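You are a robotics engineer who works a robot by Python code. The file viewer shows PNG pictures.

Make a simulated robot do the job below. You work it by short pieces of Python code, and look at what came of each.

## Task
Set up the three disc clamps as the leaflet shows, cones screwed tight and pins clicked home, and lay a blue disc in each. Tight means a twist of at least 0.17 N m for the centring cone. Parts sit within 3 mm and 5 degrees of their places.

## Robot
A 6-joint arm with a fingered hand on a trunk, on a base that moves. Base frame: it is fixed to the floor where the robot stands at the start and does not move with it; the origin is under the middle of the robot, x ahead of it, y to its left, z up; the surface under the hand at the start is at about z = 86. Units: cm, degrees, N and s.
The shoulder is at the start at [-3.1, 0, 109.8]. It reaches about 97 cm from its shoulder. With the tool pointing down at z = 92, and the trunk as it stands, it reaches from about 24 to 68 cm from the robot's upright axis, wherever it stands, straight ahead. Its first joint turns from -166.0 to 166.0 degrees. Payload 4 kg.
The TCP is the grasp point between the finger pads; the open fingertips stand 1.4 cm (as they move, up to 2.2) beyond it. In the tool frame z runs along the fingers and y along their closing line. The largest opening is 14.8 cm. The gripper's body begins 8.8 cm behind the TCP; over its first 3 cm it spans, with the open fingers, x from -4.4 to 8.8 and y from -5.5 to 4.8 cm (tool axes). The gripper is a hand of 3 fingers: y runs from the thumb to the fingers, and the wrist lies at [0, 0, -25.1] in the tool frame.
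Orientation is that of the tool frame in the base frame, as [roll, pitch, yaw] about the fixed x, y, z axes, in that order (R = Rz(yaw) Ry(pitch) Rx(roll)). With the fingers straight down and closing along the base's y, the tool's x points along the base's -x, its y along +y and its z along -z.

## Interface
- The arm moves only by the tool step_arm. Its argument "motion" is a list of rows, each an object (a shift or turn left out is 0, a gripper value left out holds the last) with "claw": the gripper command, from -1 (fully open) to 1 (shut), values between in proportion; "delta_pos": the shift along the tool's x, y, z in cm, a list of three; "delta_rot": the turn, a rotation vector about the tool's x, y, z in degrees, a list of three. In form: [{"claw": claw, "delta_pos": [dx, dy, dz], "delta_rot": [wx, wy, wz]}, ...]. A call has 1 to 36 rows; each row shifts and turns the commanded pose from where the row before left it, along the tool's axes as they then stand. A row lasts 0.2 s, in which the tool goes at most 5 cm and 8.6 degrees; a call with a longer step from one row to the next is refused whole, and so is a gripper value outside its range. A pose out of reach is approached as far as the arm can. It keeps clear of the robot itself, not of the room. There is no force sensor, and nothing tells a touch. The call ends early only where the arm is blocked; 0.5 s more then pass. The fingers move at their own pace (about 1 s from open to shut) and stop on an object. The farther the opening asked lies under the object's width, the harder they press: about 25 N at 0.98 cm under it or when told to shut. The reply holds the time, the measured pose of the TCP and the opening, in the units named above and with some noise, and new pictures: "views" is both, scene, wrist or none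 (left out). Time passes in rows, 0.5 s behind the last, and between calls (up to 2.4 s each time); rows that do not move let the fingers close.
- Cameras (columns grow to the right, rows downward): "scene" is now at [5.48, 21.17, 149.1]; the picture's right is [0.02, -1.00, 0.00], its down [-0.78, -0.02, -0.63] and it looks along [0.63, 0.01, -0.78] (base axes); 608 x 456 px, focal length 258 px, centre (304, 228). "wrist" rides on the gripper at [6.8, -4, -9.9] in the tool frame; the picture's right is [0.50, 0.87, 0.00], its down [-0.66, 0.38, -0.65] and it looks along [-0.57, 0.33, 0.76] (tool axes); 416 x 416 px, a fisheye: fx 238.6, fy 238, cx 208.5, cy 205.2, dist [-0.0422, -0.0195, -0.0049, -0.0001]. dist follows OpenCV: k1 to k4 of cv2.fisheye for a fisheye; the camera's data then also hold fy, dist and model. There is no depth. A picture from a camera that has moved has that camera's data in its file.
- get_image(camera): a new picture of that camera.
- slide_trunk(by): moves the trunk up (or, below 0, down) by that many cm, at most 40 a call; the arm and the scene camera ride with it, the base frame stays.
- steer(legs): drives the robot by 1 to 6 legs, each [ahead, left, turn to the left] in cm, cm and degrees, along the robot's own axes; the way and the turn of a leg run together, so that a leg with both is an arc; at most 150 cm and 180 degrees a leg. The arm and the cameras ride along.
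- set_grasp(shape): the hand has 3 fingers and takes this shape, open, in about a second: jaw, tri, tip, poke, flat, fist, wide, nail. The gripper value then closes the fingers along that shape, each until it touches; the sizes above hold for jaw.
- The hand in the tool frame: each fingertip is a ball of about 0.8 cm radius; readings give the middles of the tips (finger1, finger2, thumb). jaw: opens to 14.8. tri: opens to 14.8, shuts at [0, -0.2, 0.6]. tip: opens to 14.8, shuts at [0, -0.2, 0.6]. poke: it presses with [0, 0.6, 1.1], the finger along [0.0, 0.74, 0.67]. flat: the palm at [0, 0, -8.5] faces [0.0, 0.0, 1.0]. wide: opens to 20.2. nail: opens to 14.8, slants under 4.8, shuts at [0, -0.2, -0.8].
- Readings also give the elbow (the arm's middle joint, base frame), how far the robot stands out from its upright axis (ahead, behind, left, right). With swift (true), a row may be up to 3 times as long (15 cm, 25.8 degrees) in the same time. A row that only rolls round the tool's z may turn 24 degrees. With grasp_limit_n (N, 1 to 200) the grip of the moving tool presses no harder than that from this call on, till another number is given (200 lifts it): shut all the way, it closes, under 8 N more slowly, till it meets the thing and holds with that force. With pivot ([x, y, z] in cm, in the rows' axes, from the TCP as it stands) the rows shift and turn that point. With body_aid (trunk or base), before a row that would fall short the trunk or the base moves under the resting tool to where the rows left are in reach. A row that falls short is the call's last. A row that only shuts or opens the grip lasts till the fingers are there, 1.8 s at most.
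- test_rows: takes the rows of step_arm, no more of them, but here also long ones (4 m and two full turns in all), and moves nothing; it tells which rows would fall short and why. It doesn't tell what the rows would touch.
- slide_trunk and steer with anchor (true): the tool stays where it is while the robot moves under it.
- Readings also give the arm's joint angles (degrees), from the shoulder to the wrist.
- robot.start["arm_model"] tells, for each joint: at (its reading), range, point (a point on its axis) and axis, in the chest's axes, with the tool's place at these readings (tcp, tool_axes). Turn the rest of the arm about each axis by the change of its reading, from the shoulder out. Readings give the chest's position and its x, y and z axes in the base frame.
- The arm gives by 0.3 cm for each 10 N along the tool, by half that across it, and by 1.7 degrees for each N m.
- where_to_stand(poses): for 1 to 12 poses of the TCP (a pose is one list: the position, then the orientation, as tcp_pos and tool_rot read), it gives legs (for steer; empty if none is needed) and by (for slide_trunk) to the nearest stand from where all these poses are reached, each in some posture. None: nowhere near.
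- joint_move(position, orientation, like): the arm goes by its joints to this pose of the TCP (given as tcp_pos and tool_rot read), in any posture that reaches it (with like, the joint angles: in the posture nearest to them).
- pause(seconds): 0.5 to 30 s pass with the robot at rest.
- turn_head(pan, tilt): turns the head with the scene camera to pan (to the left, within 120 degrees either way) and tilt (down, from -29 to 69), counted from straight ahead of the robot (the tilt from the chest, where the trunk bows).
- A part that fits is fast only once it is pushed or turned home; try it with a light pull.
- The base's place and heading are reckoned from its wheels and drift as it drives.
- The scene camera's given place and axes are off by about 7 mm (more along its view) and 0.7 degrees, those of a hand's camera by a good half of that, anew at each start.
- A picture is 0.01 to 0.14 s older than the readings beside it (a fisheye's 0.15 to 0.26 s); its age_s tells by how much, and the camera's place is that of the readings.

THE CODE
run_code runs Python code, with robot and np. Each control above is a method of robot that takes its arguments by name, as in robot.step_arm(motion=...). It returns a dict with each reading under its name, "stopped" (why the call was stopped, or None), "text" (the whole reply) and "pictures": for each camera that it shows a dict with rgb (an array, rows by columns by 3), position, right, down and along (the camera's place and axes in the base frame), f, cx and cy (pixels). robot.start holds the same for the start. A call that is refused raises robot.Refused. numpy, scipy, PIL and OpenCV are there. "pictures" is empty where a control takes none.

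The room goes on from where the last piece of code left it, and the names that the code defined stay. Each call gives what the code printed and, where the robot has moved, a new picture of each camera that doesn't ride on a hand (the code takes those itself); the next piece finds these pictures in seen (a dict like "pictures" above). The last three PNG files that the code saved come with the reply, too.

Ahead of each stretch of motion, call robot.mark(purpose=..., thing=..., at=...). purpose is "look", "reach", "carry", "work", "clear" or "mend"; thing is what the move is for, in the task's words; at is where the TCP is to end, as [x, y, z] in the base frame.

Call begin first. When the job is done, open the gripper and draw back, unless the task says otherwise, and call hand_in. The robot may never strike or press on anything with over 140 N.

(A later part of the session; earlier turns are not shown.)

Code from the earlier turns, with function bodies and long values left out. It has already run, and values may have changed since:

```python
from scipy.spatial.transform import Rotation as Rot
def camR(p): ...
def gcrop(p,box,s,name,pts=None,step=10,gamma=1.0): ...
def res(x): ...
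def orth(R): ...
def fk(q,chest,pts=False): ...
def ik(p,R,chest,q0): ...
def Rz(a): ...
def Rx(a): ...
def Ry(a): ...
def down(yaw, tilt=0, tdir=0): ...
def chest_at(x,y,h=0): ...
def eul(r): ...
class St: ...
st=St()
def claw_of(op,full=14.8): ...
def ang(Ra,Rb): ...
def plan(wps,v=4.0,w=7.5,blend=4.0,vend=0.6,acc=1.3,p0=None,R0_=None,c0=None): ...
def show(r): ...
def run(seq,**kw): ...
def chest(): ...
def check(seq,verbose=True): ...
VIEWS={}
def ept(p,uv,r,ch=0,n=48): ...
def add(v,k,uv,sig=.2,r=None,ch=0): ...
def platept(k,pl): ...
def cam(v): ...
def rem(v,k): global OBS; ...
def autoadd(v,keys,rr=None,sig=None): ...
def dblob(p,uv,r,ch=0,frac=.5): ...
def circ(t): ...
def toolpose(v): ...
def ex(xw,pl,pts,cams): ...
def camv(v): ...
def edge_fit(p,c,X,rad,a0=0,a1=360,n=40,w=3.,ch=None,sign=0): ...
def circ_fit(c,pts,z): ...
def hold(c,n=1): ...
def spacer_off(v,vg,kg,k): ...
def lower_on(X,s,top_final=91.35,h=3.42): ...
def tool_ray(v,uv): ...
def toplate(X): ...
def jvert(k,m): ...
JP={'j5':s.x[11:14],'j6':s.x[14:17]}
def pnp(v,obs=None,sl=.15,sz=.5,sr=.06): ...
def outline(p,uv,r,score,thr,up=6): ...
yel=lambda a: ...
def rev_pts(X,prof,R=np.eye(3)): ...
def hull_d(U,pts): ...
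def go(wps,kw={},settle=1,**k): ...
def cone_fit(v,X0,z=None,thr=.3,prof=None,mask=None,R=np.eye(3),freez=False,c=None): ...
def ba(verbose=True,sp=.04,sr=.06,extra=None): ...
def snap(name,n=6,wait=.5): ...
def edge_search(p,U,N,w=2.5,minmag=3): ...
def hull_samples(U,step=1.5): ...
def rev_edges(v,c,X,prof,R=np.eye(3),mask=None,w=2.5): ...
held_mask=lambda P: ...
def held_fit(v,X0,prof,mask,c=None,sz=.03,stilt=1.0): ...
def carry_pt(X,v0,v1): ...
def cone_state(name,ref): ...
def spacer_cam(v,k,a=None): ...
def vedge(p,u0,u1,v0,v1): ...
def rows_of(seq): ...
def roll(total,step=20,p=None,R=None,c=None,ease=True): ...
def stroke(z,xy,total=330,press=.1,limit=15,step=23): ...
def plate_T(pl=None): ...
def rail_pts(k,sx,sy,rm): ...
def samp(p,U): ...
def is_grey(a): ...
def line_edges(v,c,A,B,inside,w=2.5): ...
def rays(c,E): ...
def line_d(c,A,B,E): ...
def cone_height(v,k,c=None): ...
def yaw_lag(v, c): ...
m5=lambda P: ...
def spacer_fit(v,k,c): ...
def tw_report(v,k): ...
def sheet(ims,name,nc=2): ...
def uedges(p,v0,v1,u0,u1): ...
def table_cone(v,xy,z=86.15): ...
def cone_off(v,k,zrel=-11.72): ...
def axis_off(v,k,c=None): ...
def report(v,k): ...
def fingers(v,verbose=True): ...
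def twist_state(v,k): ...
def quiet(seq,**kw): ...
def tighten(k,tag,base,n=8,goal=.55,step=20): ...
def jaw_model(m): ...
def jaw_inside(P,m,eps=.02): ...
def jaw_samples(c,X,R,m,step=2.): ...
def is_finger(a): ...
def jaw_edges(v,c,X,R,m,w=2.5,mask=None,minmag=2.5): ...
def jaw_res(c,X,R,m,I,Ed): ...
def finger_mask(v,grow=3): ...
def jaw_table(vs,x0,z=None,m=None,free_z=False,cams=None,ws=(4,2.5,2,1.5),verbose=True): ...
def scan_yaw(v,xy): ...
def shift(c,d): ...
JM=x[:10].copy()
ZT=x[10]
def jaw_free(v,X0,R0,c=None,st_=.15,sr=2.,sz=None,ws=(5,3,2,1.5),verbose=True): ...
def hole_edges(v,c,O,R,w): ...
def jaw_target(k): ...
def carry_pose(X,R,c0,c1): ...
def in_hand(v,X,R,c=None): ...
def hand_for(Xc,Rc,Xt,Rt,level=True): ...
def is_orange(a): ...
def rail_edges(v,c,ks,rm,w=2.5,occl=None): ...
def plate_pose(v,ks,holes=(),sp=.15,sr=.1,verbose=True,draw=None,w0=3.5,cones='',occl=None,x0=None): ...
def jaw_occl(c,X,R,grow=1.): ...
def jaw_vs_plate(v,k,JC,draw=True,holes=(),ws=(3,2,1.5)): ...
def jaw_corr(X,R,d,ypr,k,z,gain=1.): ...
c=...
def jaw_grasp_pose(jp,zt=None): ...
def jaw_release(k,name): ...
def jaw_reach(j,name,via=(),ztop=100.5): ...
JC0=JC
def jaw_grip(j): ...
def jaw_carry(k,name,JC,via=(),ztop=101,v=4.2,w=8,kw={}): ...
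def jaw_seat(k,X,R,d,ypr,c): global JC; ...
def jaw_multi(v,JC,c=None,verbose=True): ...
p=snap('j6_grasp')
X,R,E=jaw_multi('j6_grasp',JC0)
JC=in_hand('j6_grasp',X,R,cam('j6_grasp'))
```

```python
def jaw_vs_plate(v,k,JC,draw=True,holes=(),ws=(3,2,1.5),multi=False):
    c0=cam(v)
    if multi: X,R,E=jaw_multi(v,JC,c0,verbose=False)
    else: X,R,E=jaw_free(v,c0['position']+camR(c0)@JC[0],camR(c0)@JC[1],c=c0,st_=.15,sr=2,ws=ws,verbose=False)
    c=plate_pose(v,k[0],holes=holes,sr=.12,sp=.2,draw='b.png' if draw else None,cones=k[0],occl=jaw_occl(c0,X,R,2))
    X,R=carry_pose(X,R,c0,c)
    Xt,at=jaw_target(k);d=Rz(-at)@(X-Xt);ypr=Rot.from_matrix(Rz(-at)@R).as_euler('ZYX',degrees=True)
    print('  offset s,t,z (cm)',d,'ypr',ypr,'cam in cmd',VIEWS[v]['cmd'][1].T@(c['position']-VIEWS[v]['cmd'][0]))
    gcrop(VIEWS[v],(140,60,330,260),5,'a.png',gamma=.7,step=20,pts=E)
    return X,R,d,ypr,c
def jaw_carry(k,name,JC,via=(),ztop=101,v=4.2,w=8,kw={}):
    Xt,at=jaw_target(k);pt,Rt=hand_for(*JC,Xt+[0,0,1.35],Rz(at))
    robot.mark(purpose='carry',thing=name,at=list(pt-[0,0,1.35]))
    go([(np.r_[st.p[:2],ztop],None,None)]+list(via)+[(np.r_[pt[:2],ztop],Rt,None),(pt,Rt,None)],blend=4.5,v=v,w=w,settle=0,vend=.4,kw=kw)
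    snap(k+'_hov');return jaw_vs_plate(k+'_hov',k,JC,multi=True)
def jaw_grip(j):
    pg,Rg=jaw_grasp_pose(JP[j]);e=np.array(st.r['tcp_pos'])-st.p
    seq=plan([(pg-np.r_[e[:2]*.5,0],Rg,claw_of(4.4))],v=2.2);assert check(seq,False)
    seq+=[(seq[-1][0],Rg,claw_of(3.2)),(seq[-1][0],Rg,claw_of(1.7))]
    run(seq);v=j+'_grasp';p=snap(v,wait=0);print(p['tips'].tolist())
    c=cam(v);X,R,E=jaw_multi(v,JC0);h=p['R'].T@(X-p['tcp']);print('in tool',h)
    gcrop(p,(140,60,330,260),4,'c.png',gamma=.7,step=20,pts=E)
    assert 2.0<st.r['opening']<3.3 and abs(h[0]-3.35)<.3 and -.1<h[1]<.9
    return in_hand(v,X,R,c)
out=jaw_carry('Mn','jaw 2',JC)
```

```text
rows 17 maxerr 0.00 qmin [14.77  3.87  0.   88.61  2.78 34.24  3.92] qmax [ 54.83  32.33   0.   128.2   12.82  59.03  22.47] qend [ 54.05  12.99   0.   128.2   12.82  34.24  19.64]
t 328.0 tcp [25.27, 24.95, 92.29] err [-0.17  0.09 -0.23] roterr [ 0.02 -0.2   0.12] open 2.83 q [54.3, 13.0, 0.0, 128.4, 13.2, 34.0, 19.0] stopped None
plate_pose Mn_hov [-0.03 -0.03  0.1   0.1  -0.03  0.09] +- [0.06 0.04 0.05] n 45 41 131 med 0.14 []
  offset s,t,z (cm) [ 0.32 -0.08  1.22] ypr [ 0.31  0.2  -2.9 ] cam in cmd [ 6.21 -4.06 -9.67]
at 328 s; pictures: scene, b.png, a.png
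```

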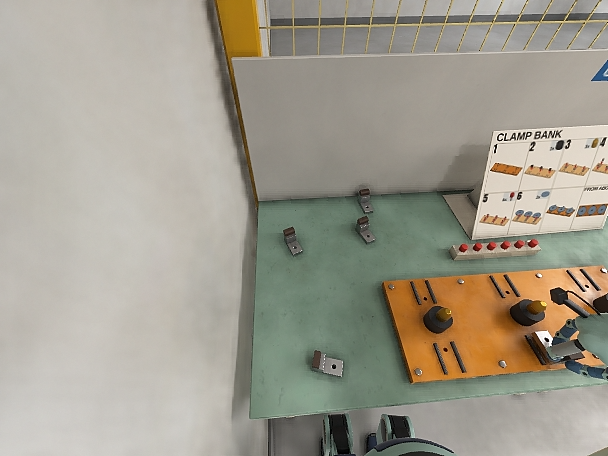

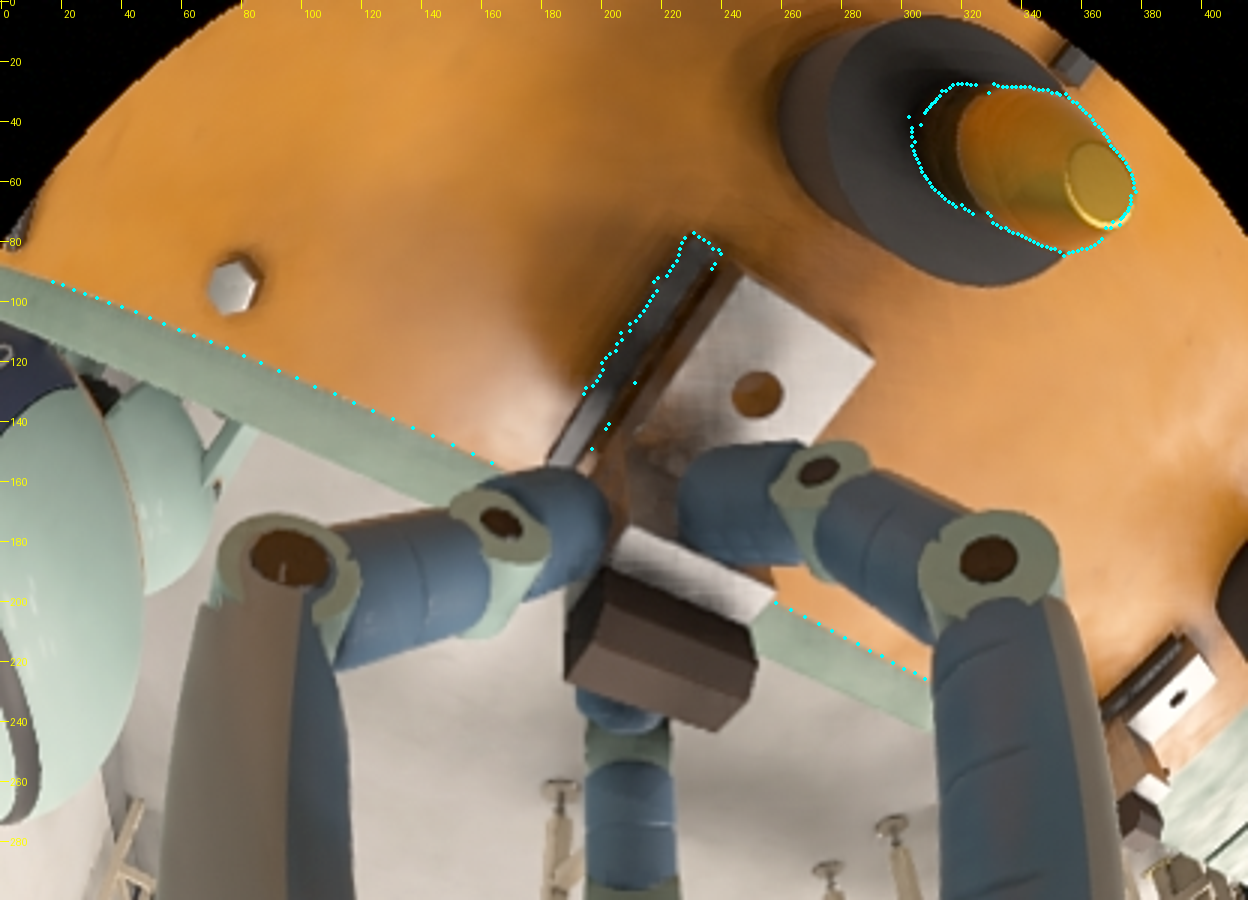

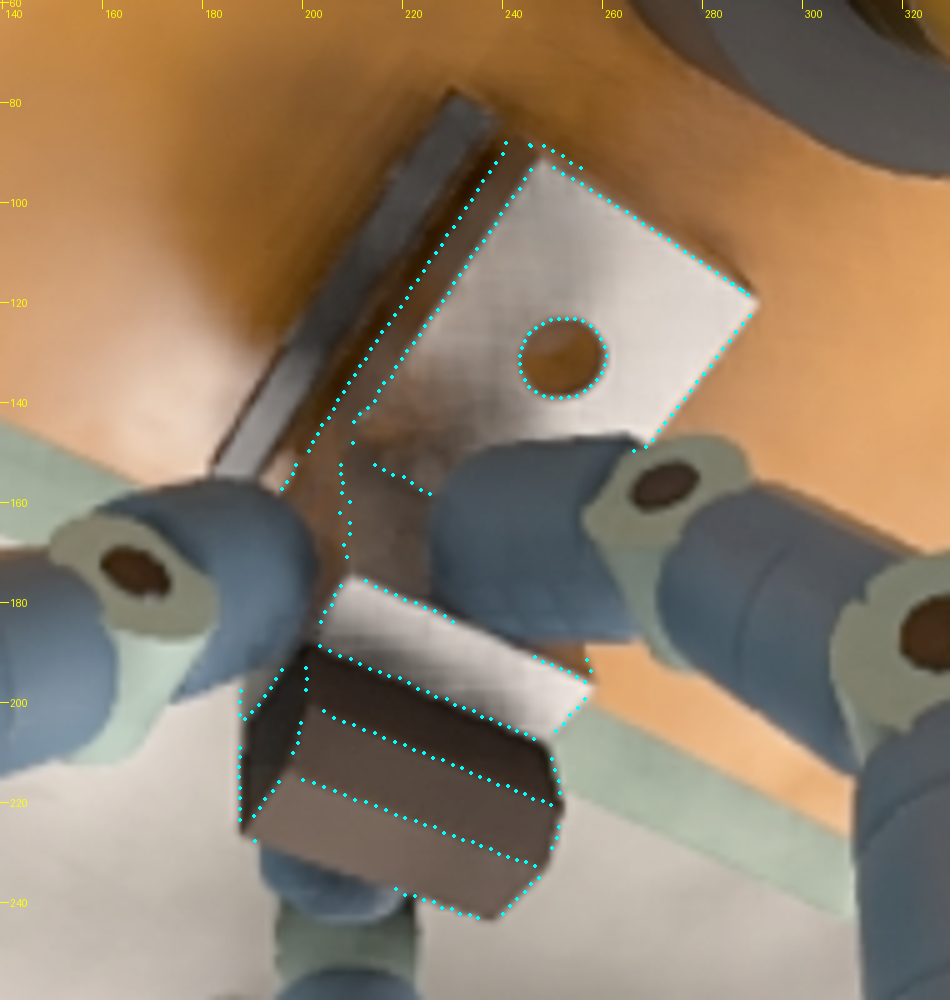

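```python
def jaw_corr(X,R,d,ypr,k,z,gain=1.,level=False):
    Xt,at=jaw_target(k);Q=Rz(-ypr[0]*gain)
    if level:
        pr=np.array([ypr[1]-.4,ypr[2]+.5]);pr[np.abs(pr)<1.]=0
        Q=Q@Rz(at)@Ry(-pr[0])@Rx(-pr[1])@Rz(-at)
    Xn=X+Rz(at)@np.r_[-d[:2]*gain,z-d[2]]
    return Xn+Q@(st.p-X),Q@st.R
def jaw_seat(k,X,R,d,ypr,c):
    global JC
    JC=in_hand(k+'_hov',X,R,c)
    assert abs(ypr[1])<4 and abs(ypr[2])<5 and abs(d[0])<.7 and abs(d[1])<.7
    p1,R1=jaw_corr(X,R,d,ypr,k,.58,level=True)
    quiet([((st.p+p1)/2*[0,0,1]+p1*[1,1,0],R1,st.claw),(p1,R1,st.claw)])
    snap(k+'_lo');X,R,d,ypr,c=jaw_vs_plate(k+'_lo',k,JC,draw=False)
    assert abs(d[1])<.2 and abs(d[0])<.25 and abs(ypr[0])<1.2
    p1,R1=jaw_corr(X,R,d,ypr,k,-.08)
    quiet([(p1+[0,0,.5],R1,st.claw),(p1+[0,0,.24],R1,st.claw),(p1,R1,st.claw)])
    JC=in_hand(k+'_lo',X,R,c)
    snap(k+'_seat');out=jaw_vs_plate(k+'_seat',k,JC);JC=in_hand(k+'_seat',out[0],out[1],out[4]);return out
out=jaw_seat('Mn',*out)
```

```text
plate_pose Mn_lo [-0.04 -0.06 -0.    0.31 -0.06  0.09] +- [0.06 0.04 0.04] n 39 39 141 med 0.13 []
  offset s,t,z (cm) [ 0.05 -0.02  0.61] ypr [-0.32  0.39 -0.22] cam in cmd [ 6.19 -4.11 -9.68]
plate_pose Mn_seat [-0.03 -0.06 -0.07  0.27 -0.34  0.05] +- [0.07 0.06 0.04] n 48 38 155 med 0.12 []
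  offset s,t,z (cm) [-0.09 -0.05  0.03] ypr [-0.38  0.9  -1.05] cam in cmd [ 6.28 -4.07 -9.73]
at 331 s; pictures: scene, b.png, a.png
```

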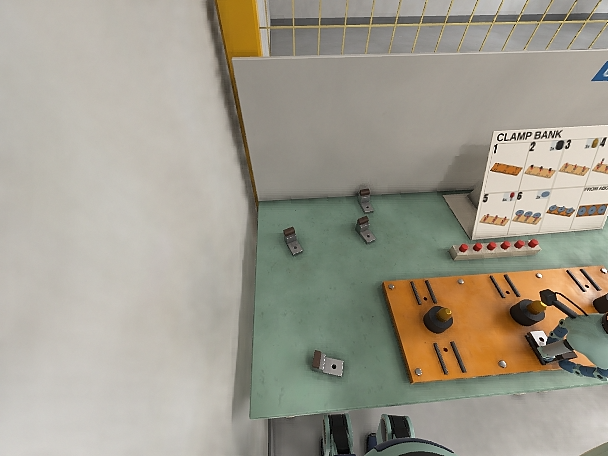

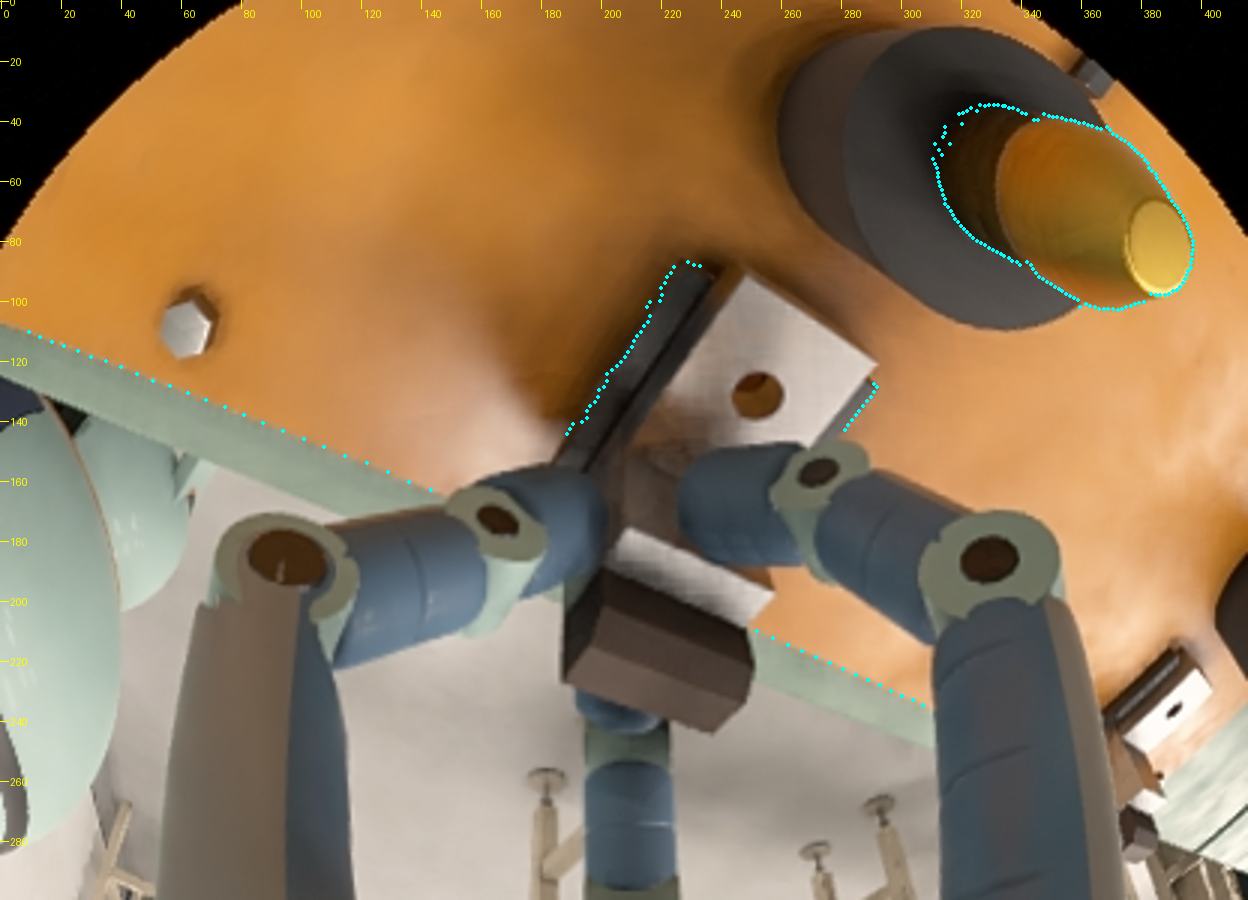

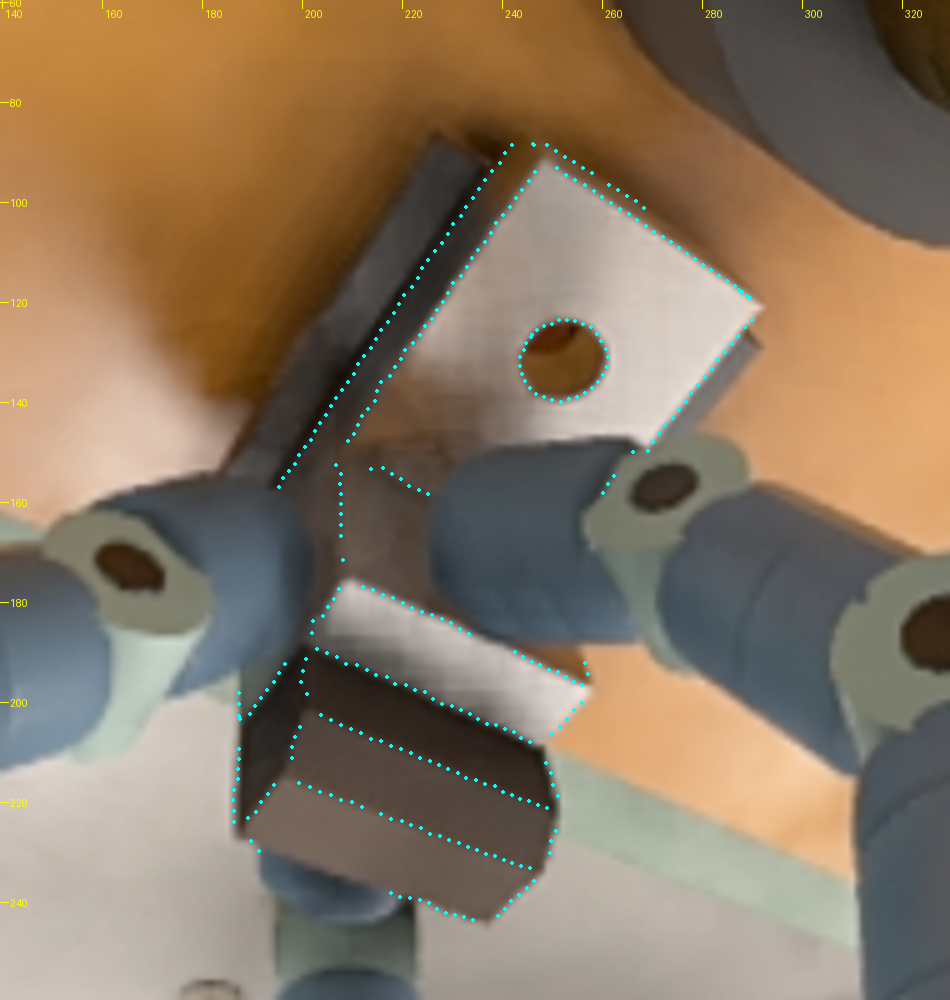

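```python
X,R,d,ypr,c=out
p1,R1=jaw_corr(X,R,d*[.9,.5,1],ypr*0,'Mn',d[2])
quiet([(p1,R1,st.claw)])
_=jaw_release('Mn','jaw 2')
pg,Rg=jaw_grasp_pose(JP['j4'])
x=jaw_reach('j4','jaw 3',via=[((42,40,102),down(-75),None)])
```

```text
plate_pose Mn_rel [-0.18  0.    0.08  0.48 -0.03  0.21] +- [0.04 0.03 0.03] n 41 41 121 med 0.14 []
  offset s,t,z (cm) [-0.02 -0.09  0.04] ypr [-0.01  1.45 -0.61] cam in cmd [ 6.19 -4.1  -9.65]
rows 32 maxerr 0.00 qmin [  -4.29    1.53    0.     78.95   -0.79   31.26 -112.37] qmax [ 53.31  33.37   0.   129.57  11.18  62.88  24.74] qend [  -4.26   33.37    0.     81.04   -0.79   56.75 -112.16]
t 340.1 tcp [61.11, 58.78, 94.1] err [-0.11 -0.04 -0.2 ] roterr [-0.13 -0.4  -0.  ] open 4.65 q [-4.2, 33.1, 0.0, 81.7, -1.0, 56.1, -112.1] stopped None
['j4_pre'] [57.98 57.72 26.33 86.14] n 268 med 0.19
at 341 s; pictures: scene, a.png, b.png
```

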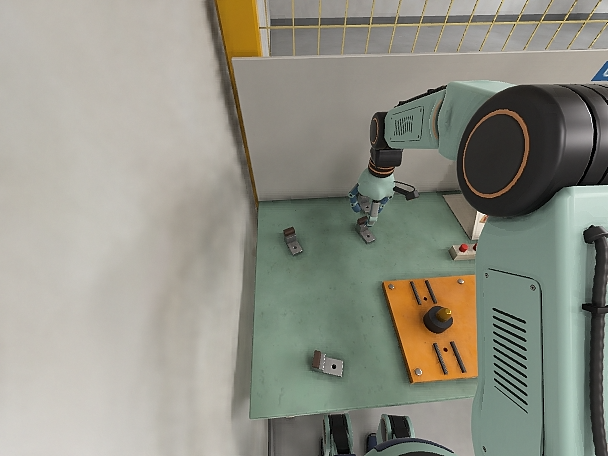

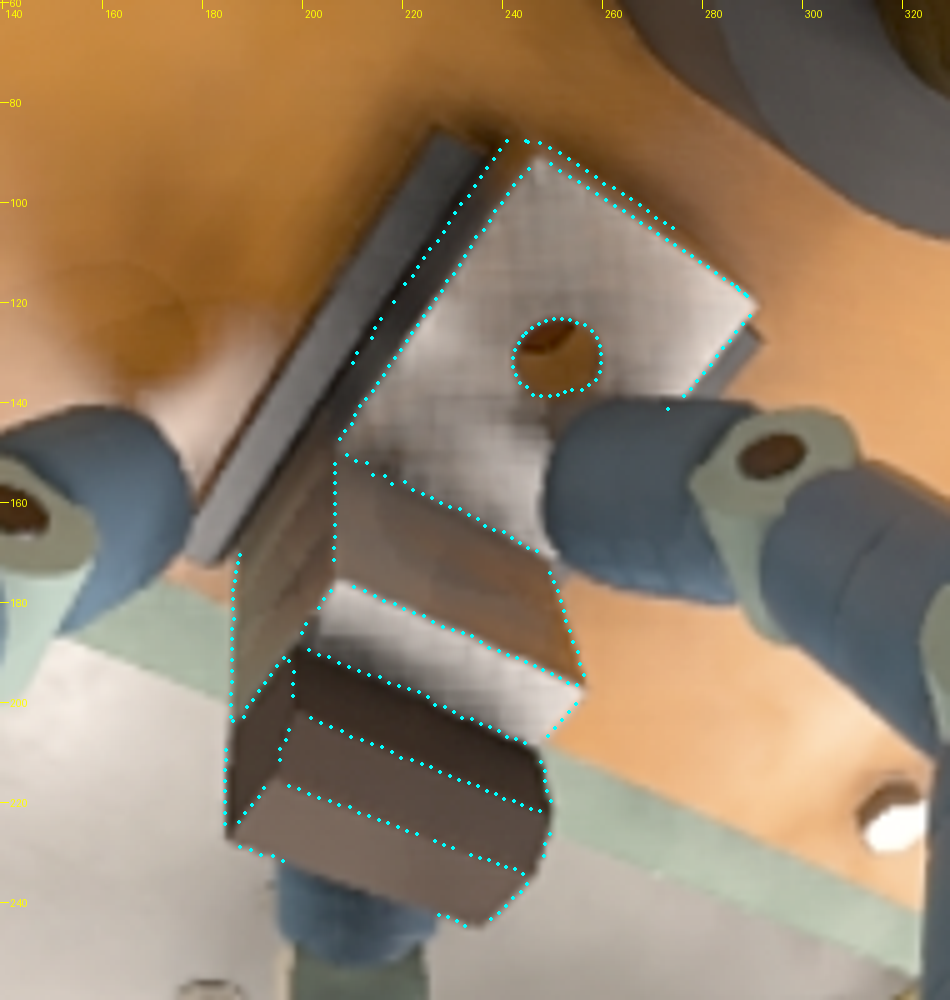

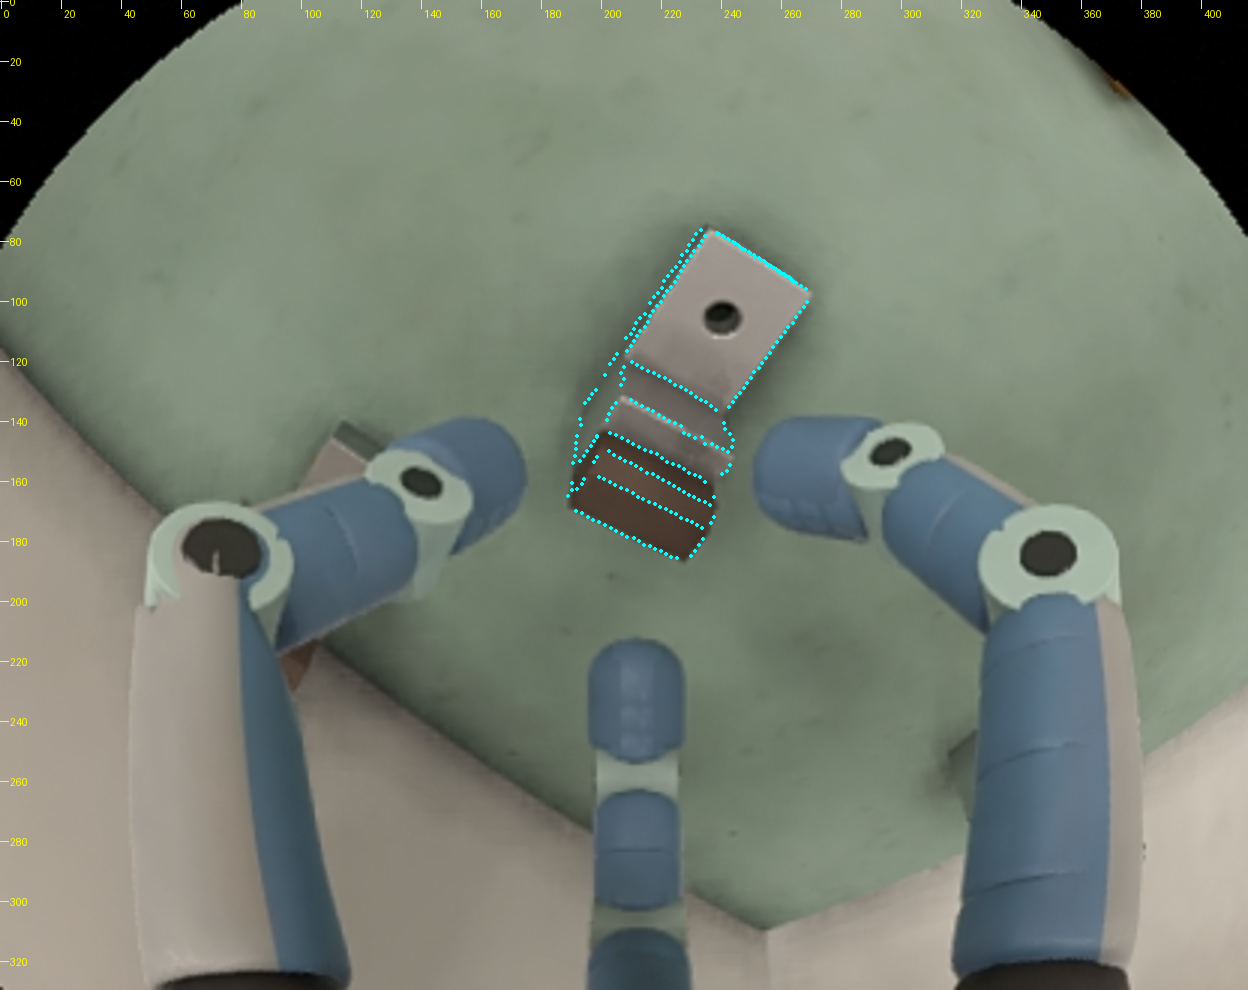

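```python
CAM_T=np.array([6.55,-3.9,-9.68])
JC=jaw_grip('j4')
out=jaw_carry('Rf','jaw 3',JC,via=[((49.5,35,101),down(14),None)])
```

```text
t 343.2 tcp [61.13, 58.63, 89.16] err [-0.11 -0.14 -0.21] roterr [-0.18 -0.31 -0.13] open 3.0 q [-4.2, 37.2, 0.0, 83.1, -1.1, 50.6, -111.5] stopped None
[[1.71, 0.6, 0.31], [-1.58, 0.61, 0.34], [0.02, -1.29, 0.14]]
starts [(98.0, 0, 3), (94.0, -0.3, 0), (92.0, 0, 0)]
j4_grasp jaw [57.87 57.73 86.25] ypr [26.45  0.2  -3.51] moved [ 0.09 -0.2   0.21 -2.87 -0.98 -1.64] n 280 med 0.22
in tool [3.33 0.65 2.89]
rows 22 maxerr 0.00 qmin [  -4.24   18.51    0.     54.18   -0.81   52.47 -147.9 ] qmax [  50.35   50.08    0.     96.25    7.37   74.32 -111.72] qend [  49.93   50.08    0.     57.46    7.37   66.89 -147.9 ]
t 348.1 tcp [46.02, 4.69, 92.34] err [-0.11  0.02 -0.23] roterr [ 0.21 -0.08 -0.2 ] open 2.87 q [50.1, 50.0, 0.0, 57.9, 7.6, 66.6, -148.1] stopped None
plate_pose Rf_hov [ 0.12 -0.12 -0.16  0.04  0.02 -0.04] +- [0.03 0.03 0.02] n 86 74 135 med 0.17 []
  offset s,t,z (cm) [-0.04  0.06  1.27] ypr [ 0.09 -0.   -2.35] cam in cmd [ 6.65 -3.98 -9.62]
at 349 s; pictures: scene, c.png, b.png, a.png
```

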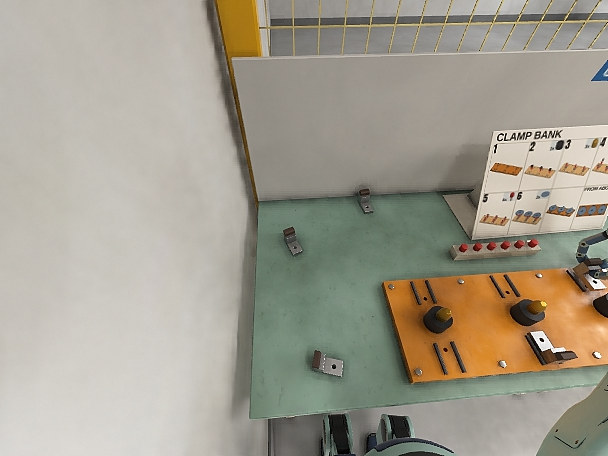

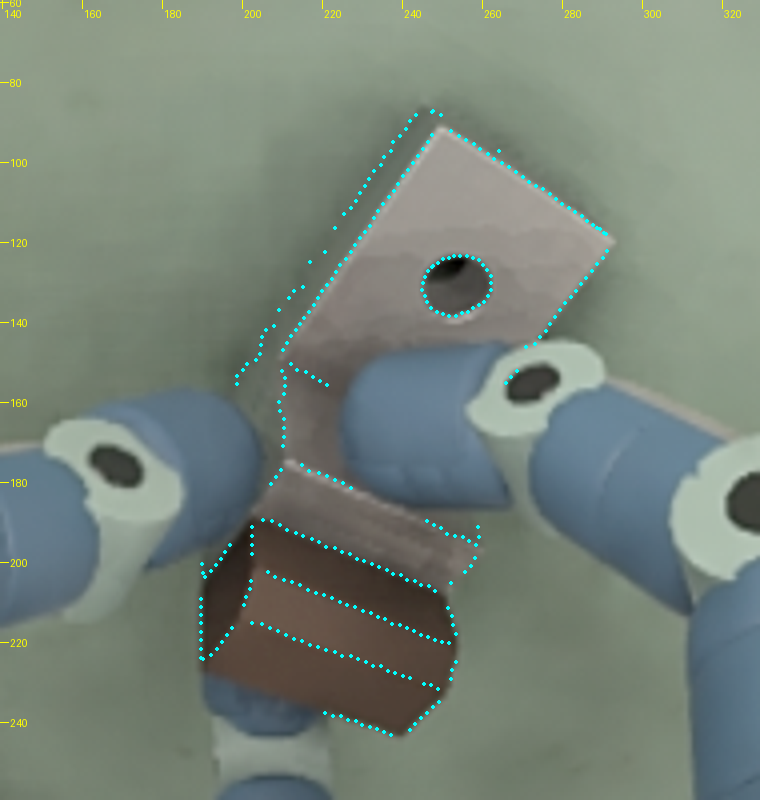

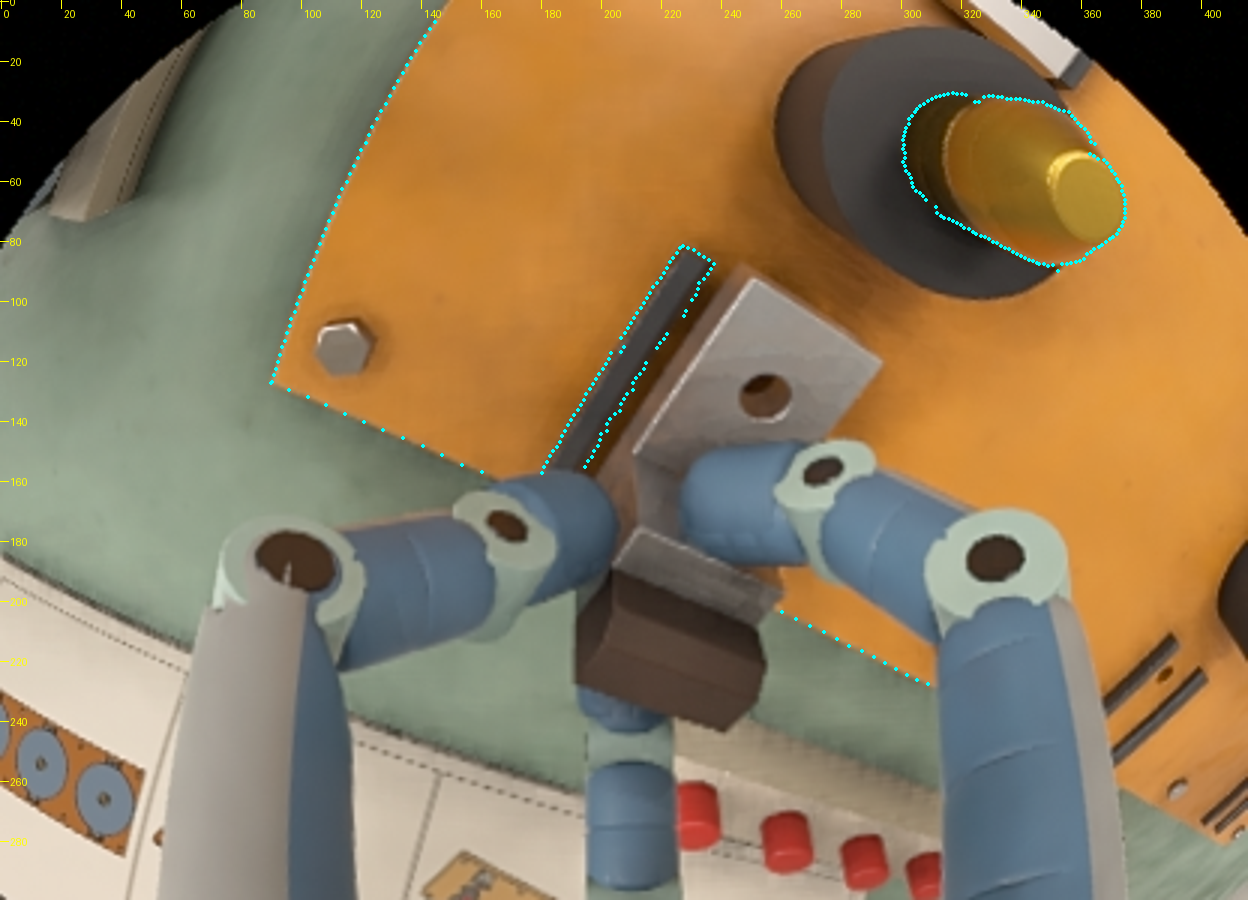

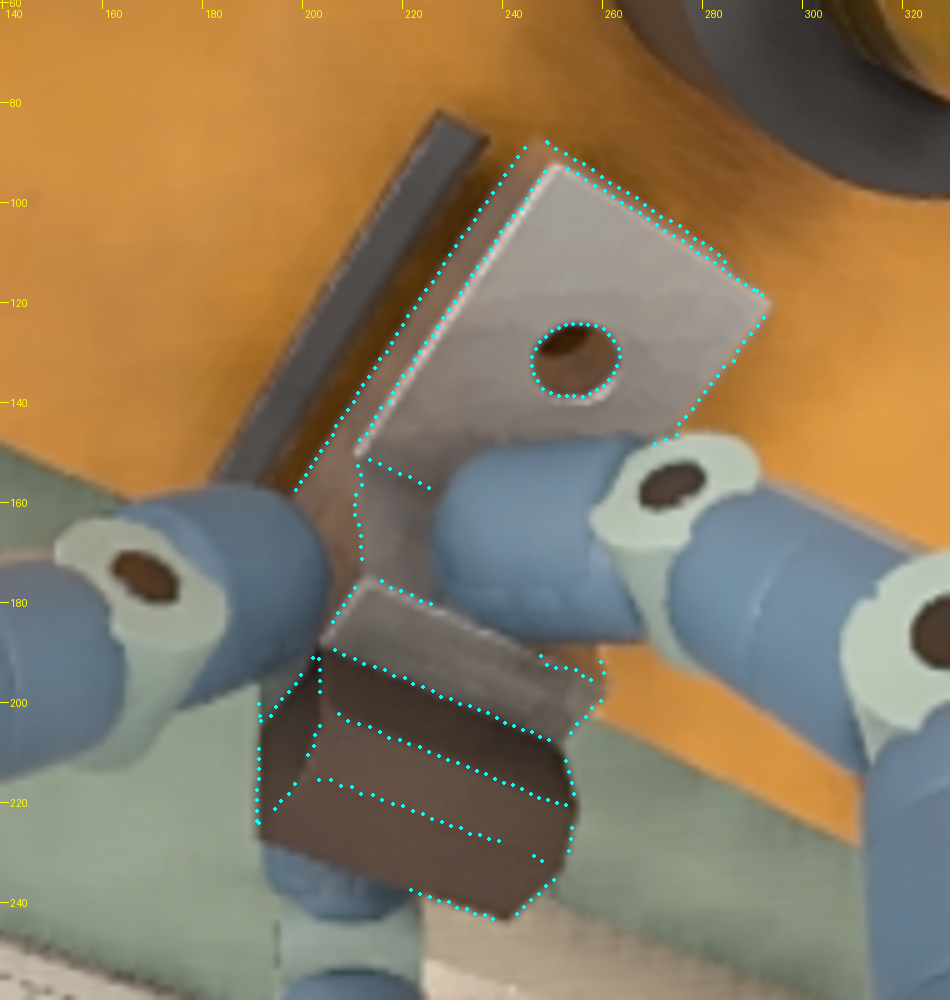

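```python
out=jaw_seat('Rf',*out)
print(st.p, st.claw)
```

```text
plate_pose Rf_lo [ 0.07  0.12 -0.01  0.06  0.05 -0.05] +- [0.04 0.04 0.02] n 49 71 147 med 0.16 []
  offset s,t,z (cm) [ 0.03 -0.04  0.52] ypr [ 0.09 -0.06 -0.27] cam in cmd [ 6.65 -3.99 -9.58]
plate_pose Rf_seat [-0.07  0.06  0.02  0.04  0.   -0.  ] +- [0.03 0.03 0.02] n 60 71 124 med 0.17 []
  offset s,t,z (cm) [ 0.05 -0.    0.02] ypr [0.44 0.25 0.79] cam in cmd [ 6.57 -4.04 -9.66]
[46.15  4.54 91.26] 0.7702702702702703
at 351 s; pictures: scene, b.png, a.png
```

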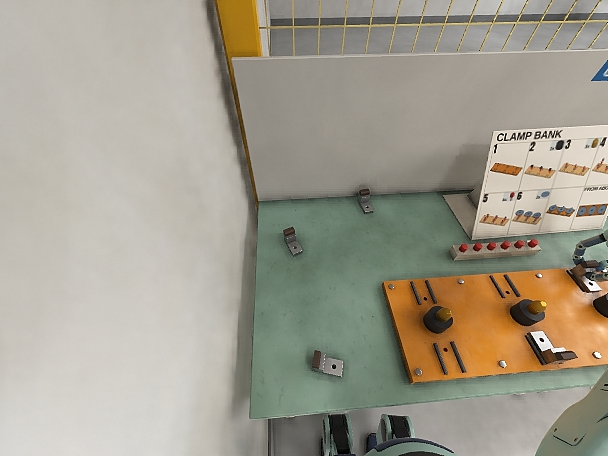

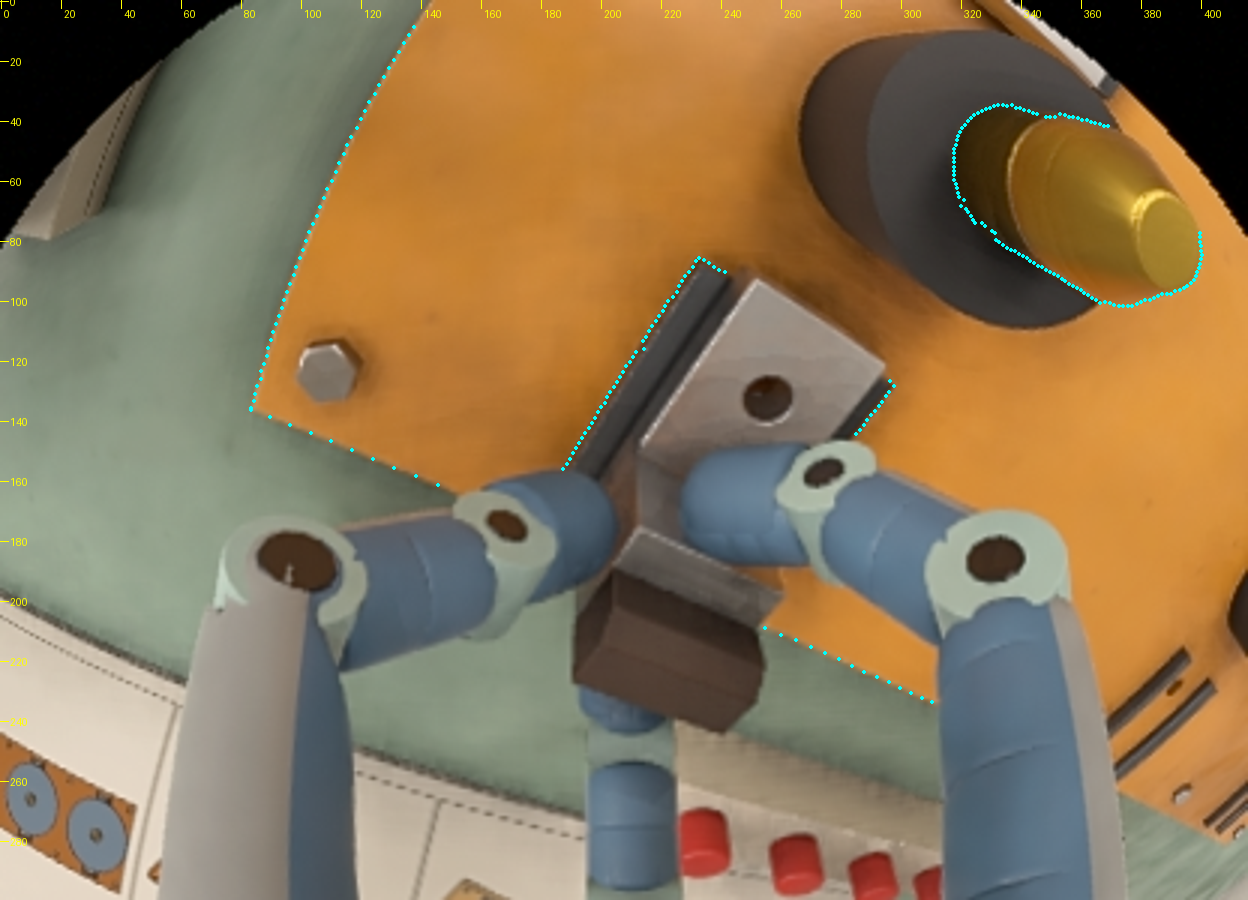

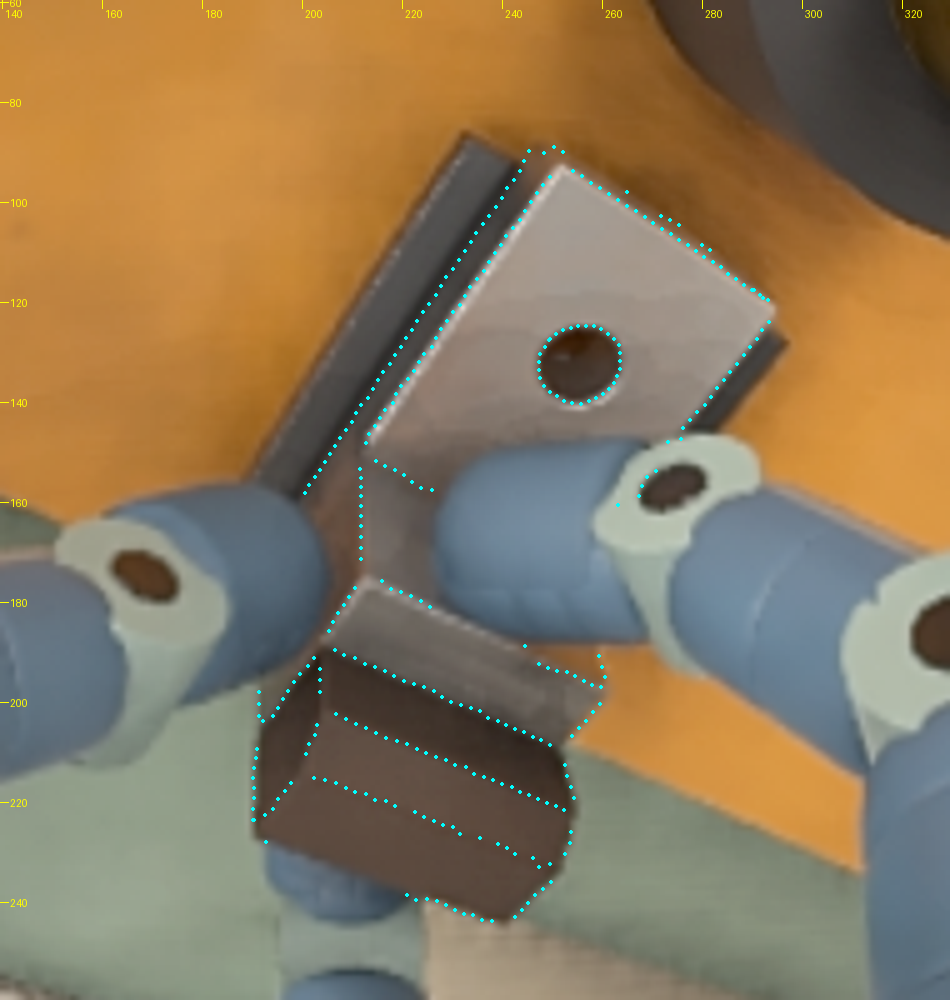

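```python
jaw_release('Rf','jaw 3')
import inspect
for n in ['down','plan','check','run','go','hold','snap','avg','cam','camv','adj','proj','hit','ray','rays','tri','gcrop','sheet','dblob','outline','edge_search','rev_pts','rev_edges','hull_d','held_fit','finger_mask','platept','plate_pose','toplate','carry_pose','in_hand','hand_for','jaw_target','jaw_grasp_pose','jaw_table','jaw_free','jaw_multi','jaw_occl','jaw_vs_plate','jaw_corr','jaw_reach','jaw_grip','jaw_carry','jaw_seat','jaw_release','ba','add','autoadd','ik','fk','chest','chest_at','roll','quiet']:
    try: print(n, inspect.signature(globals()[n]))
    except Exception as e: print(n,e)
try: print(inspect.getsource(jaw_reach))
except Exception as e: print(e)
print(JP)
```

```text
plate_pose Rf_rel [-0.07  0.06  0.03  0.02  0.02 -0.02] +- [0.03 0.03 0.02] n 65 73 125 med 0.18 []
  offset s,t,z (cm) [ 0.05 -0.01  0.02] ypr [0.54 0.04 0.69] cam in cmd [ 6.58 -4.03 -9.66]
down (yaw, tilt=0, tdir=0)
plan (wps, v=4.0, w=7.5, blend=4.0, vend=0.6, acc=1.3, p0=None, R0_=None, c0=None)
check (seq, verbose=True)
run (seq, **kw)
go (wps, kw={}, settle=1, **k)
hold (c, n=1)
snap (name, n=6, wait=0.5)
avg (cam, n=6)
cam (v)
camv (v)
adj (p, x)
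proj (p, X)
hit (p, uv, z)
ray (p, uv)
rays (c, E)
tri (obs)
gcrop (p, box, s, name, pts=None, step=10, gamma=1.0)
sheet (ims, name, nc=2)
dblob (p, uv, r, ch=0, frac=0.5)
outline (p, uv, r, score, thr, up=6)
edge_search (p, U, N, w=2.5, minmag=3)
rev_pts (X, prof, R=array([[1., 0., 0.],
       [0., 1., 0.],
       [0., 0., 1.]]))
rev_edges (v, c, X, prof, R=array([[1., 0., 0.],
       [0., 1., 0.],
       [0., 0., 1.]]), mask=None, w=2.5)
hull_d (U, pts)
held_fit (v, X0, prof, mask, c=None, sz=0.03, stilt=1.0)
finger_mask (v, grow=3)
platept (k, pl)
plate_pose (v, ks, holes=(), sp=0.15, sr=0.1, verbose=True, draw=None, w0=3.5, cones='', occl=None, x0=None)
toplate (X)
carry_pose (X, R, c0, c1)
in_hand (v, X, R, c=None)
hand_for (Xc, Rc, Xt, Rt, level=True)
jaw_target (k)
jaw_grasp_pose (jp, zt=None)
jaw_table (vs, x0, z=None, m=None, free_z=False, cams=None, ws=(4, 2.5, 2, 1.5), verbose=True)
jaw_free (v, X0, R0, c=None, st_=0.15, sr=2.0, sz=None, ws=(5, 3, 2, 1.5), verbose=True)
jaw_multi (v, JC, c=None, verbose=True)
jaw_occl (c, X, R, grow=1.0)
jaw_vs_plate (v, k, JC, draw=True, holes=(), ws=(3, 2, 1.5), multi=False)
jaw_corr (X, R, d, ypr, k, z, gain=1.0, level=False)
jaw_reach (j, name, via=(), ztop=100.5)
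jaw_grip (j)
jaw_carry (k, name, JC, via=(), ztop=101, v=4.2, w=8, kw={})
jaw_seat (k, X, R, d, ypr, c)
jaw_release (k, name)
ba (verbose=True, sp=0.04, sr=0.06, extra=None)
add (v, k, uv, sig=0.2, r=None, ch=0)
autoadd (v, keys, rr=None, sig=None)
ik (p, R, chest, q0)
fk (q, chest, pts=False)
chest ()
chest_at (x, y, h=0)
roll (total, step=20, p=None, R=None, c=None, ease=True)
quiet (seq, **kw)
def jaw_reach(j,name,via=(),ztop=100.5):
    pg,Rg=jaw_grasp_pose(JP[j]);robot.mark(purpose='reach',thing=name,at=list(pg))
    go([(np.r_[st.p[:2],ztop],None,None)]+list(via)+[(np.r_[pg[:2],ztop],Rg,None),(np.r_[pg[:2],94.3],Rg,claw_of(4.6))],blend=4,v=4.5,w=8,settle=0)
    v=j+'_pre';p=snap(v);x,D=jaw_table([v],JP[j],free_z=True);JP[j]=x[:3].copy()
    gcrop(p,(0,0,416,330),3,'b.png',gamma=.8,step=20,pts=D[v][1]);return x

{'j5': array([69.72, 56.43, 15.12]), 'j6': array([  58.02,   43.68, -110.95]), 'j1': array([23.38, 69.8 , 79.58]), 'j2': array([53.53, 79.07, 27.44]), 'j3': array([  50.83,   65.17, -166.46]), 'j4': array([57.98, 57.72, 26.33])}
at 353 s; pictures: scene, a.png
```

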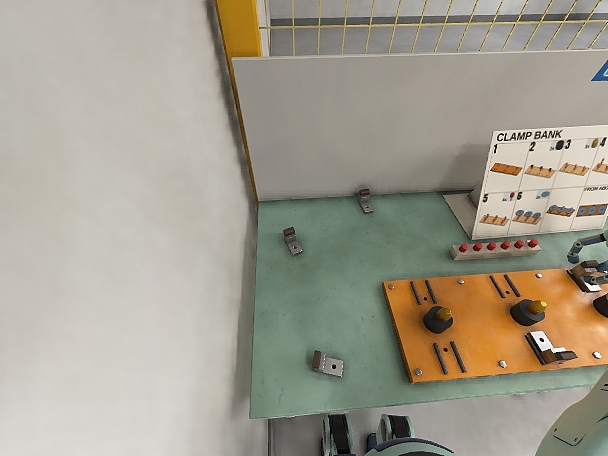

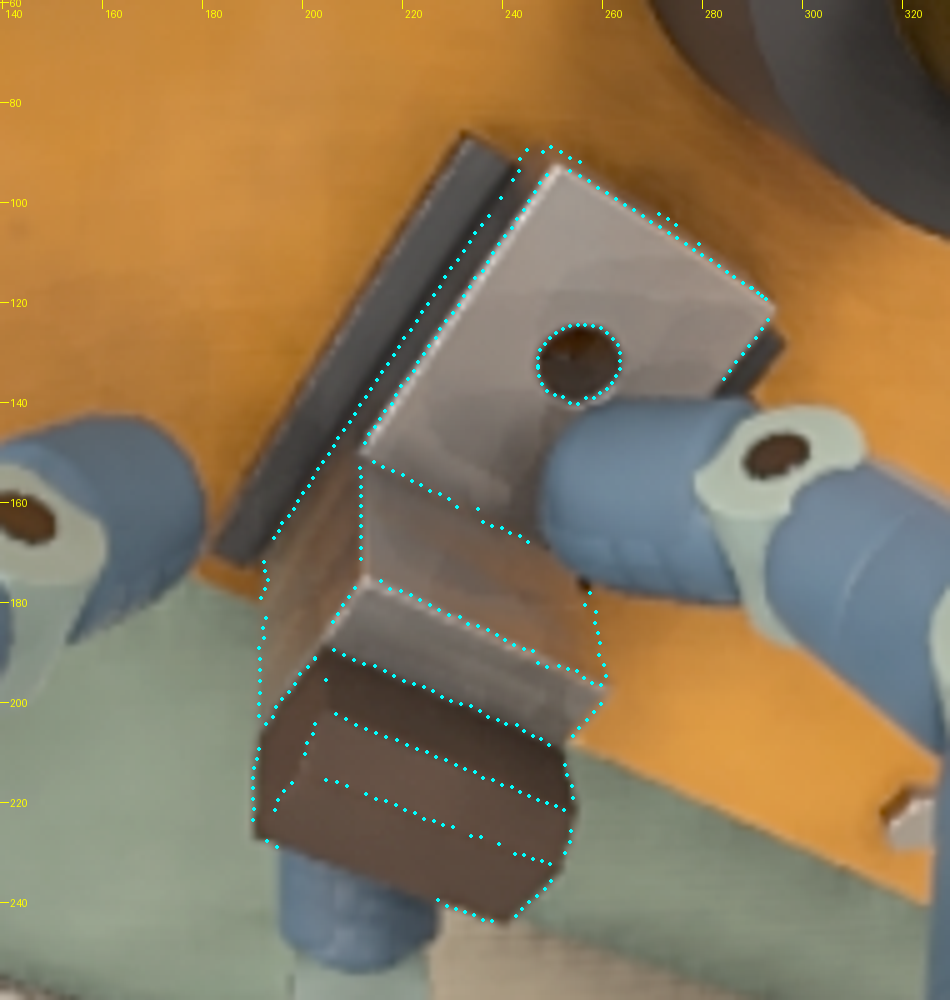

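```python
pg,Rg=jaw_grasp_pose(JP['j2']);print(pg,toplate(pg), st.p)
seq=plan([(np.r_[st.p[:2],100.5],None,None),(np.array([47,35,101.]),down(15),None),(np.r_[pg[:2],100.5],Rg,None),(np.r_[pg[:2],94.3],Rg,claw_of(4.6))],blend=4,v=4.5,w=8);check(seq)
```

```text
[56.72 80.16 89.37] [27.17 52.5  89.37] [46.15  4.54 91.26]
rows 24 maxerr 0.00 qmin [ -26.24   13.39    0.     51.12   -4.57   53.95 -148.32] qmax [ 50.78  51.85   0.   104.08   8.38  76.74 -89.22] qend [-26.09  35.79   0.    78.04  -4.57  58.27 -89.22]
at 353 s; pictures: none, as the robot has not moved
```

```python
x=jaw_reach('j2','jaw 4',via=[(np.array([47,35,101.]),down(15),None)])
```

```text
rows 24 maxerr 0.00 qmin [ -26.24   13.39    0.     51.12   -4.57   53.95 -148.32] qmax [ 50.78  51.85   0.   104.08   8.38  76.74 -89.22] qend [-26.09  35.79   0.    78.04  -4.57  58.27 -89.22]
t 357.8 tcp [56.75, 80.21, 94.09] err [ 0.03  0.05 -0.21] roterr [ 0.   -0.22 -0.04] open 4.7 q [-26.1, 35.7, 0.0, 78.5, -4.7, 57.7, -89.1] stopped None
['j2_pre'] [53.5  79.08 27.26 86.09] n 255 med 0.23
at 358 s; pictures: scene, b.png
```

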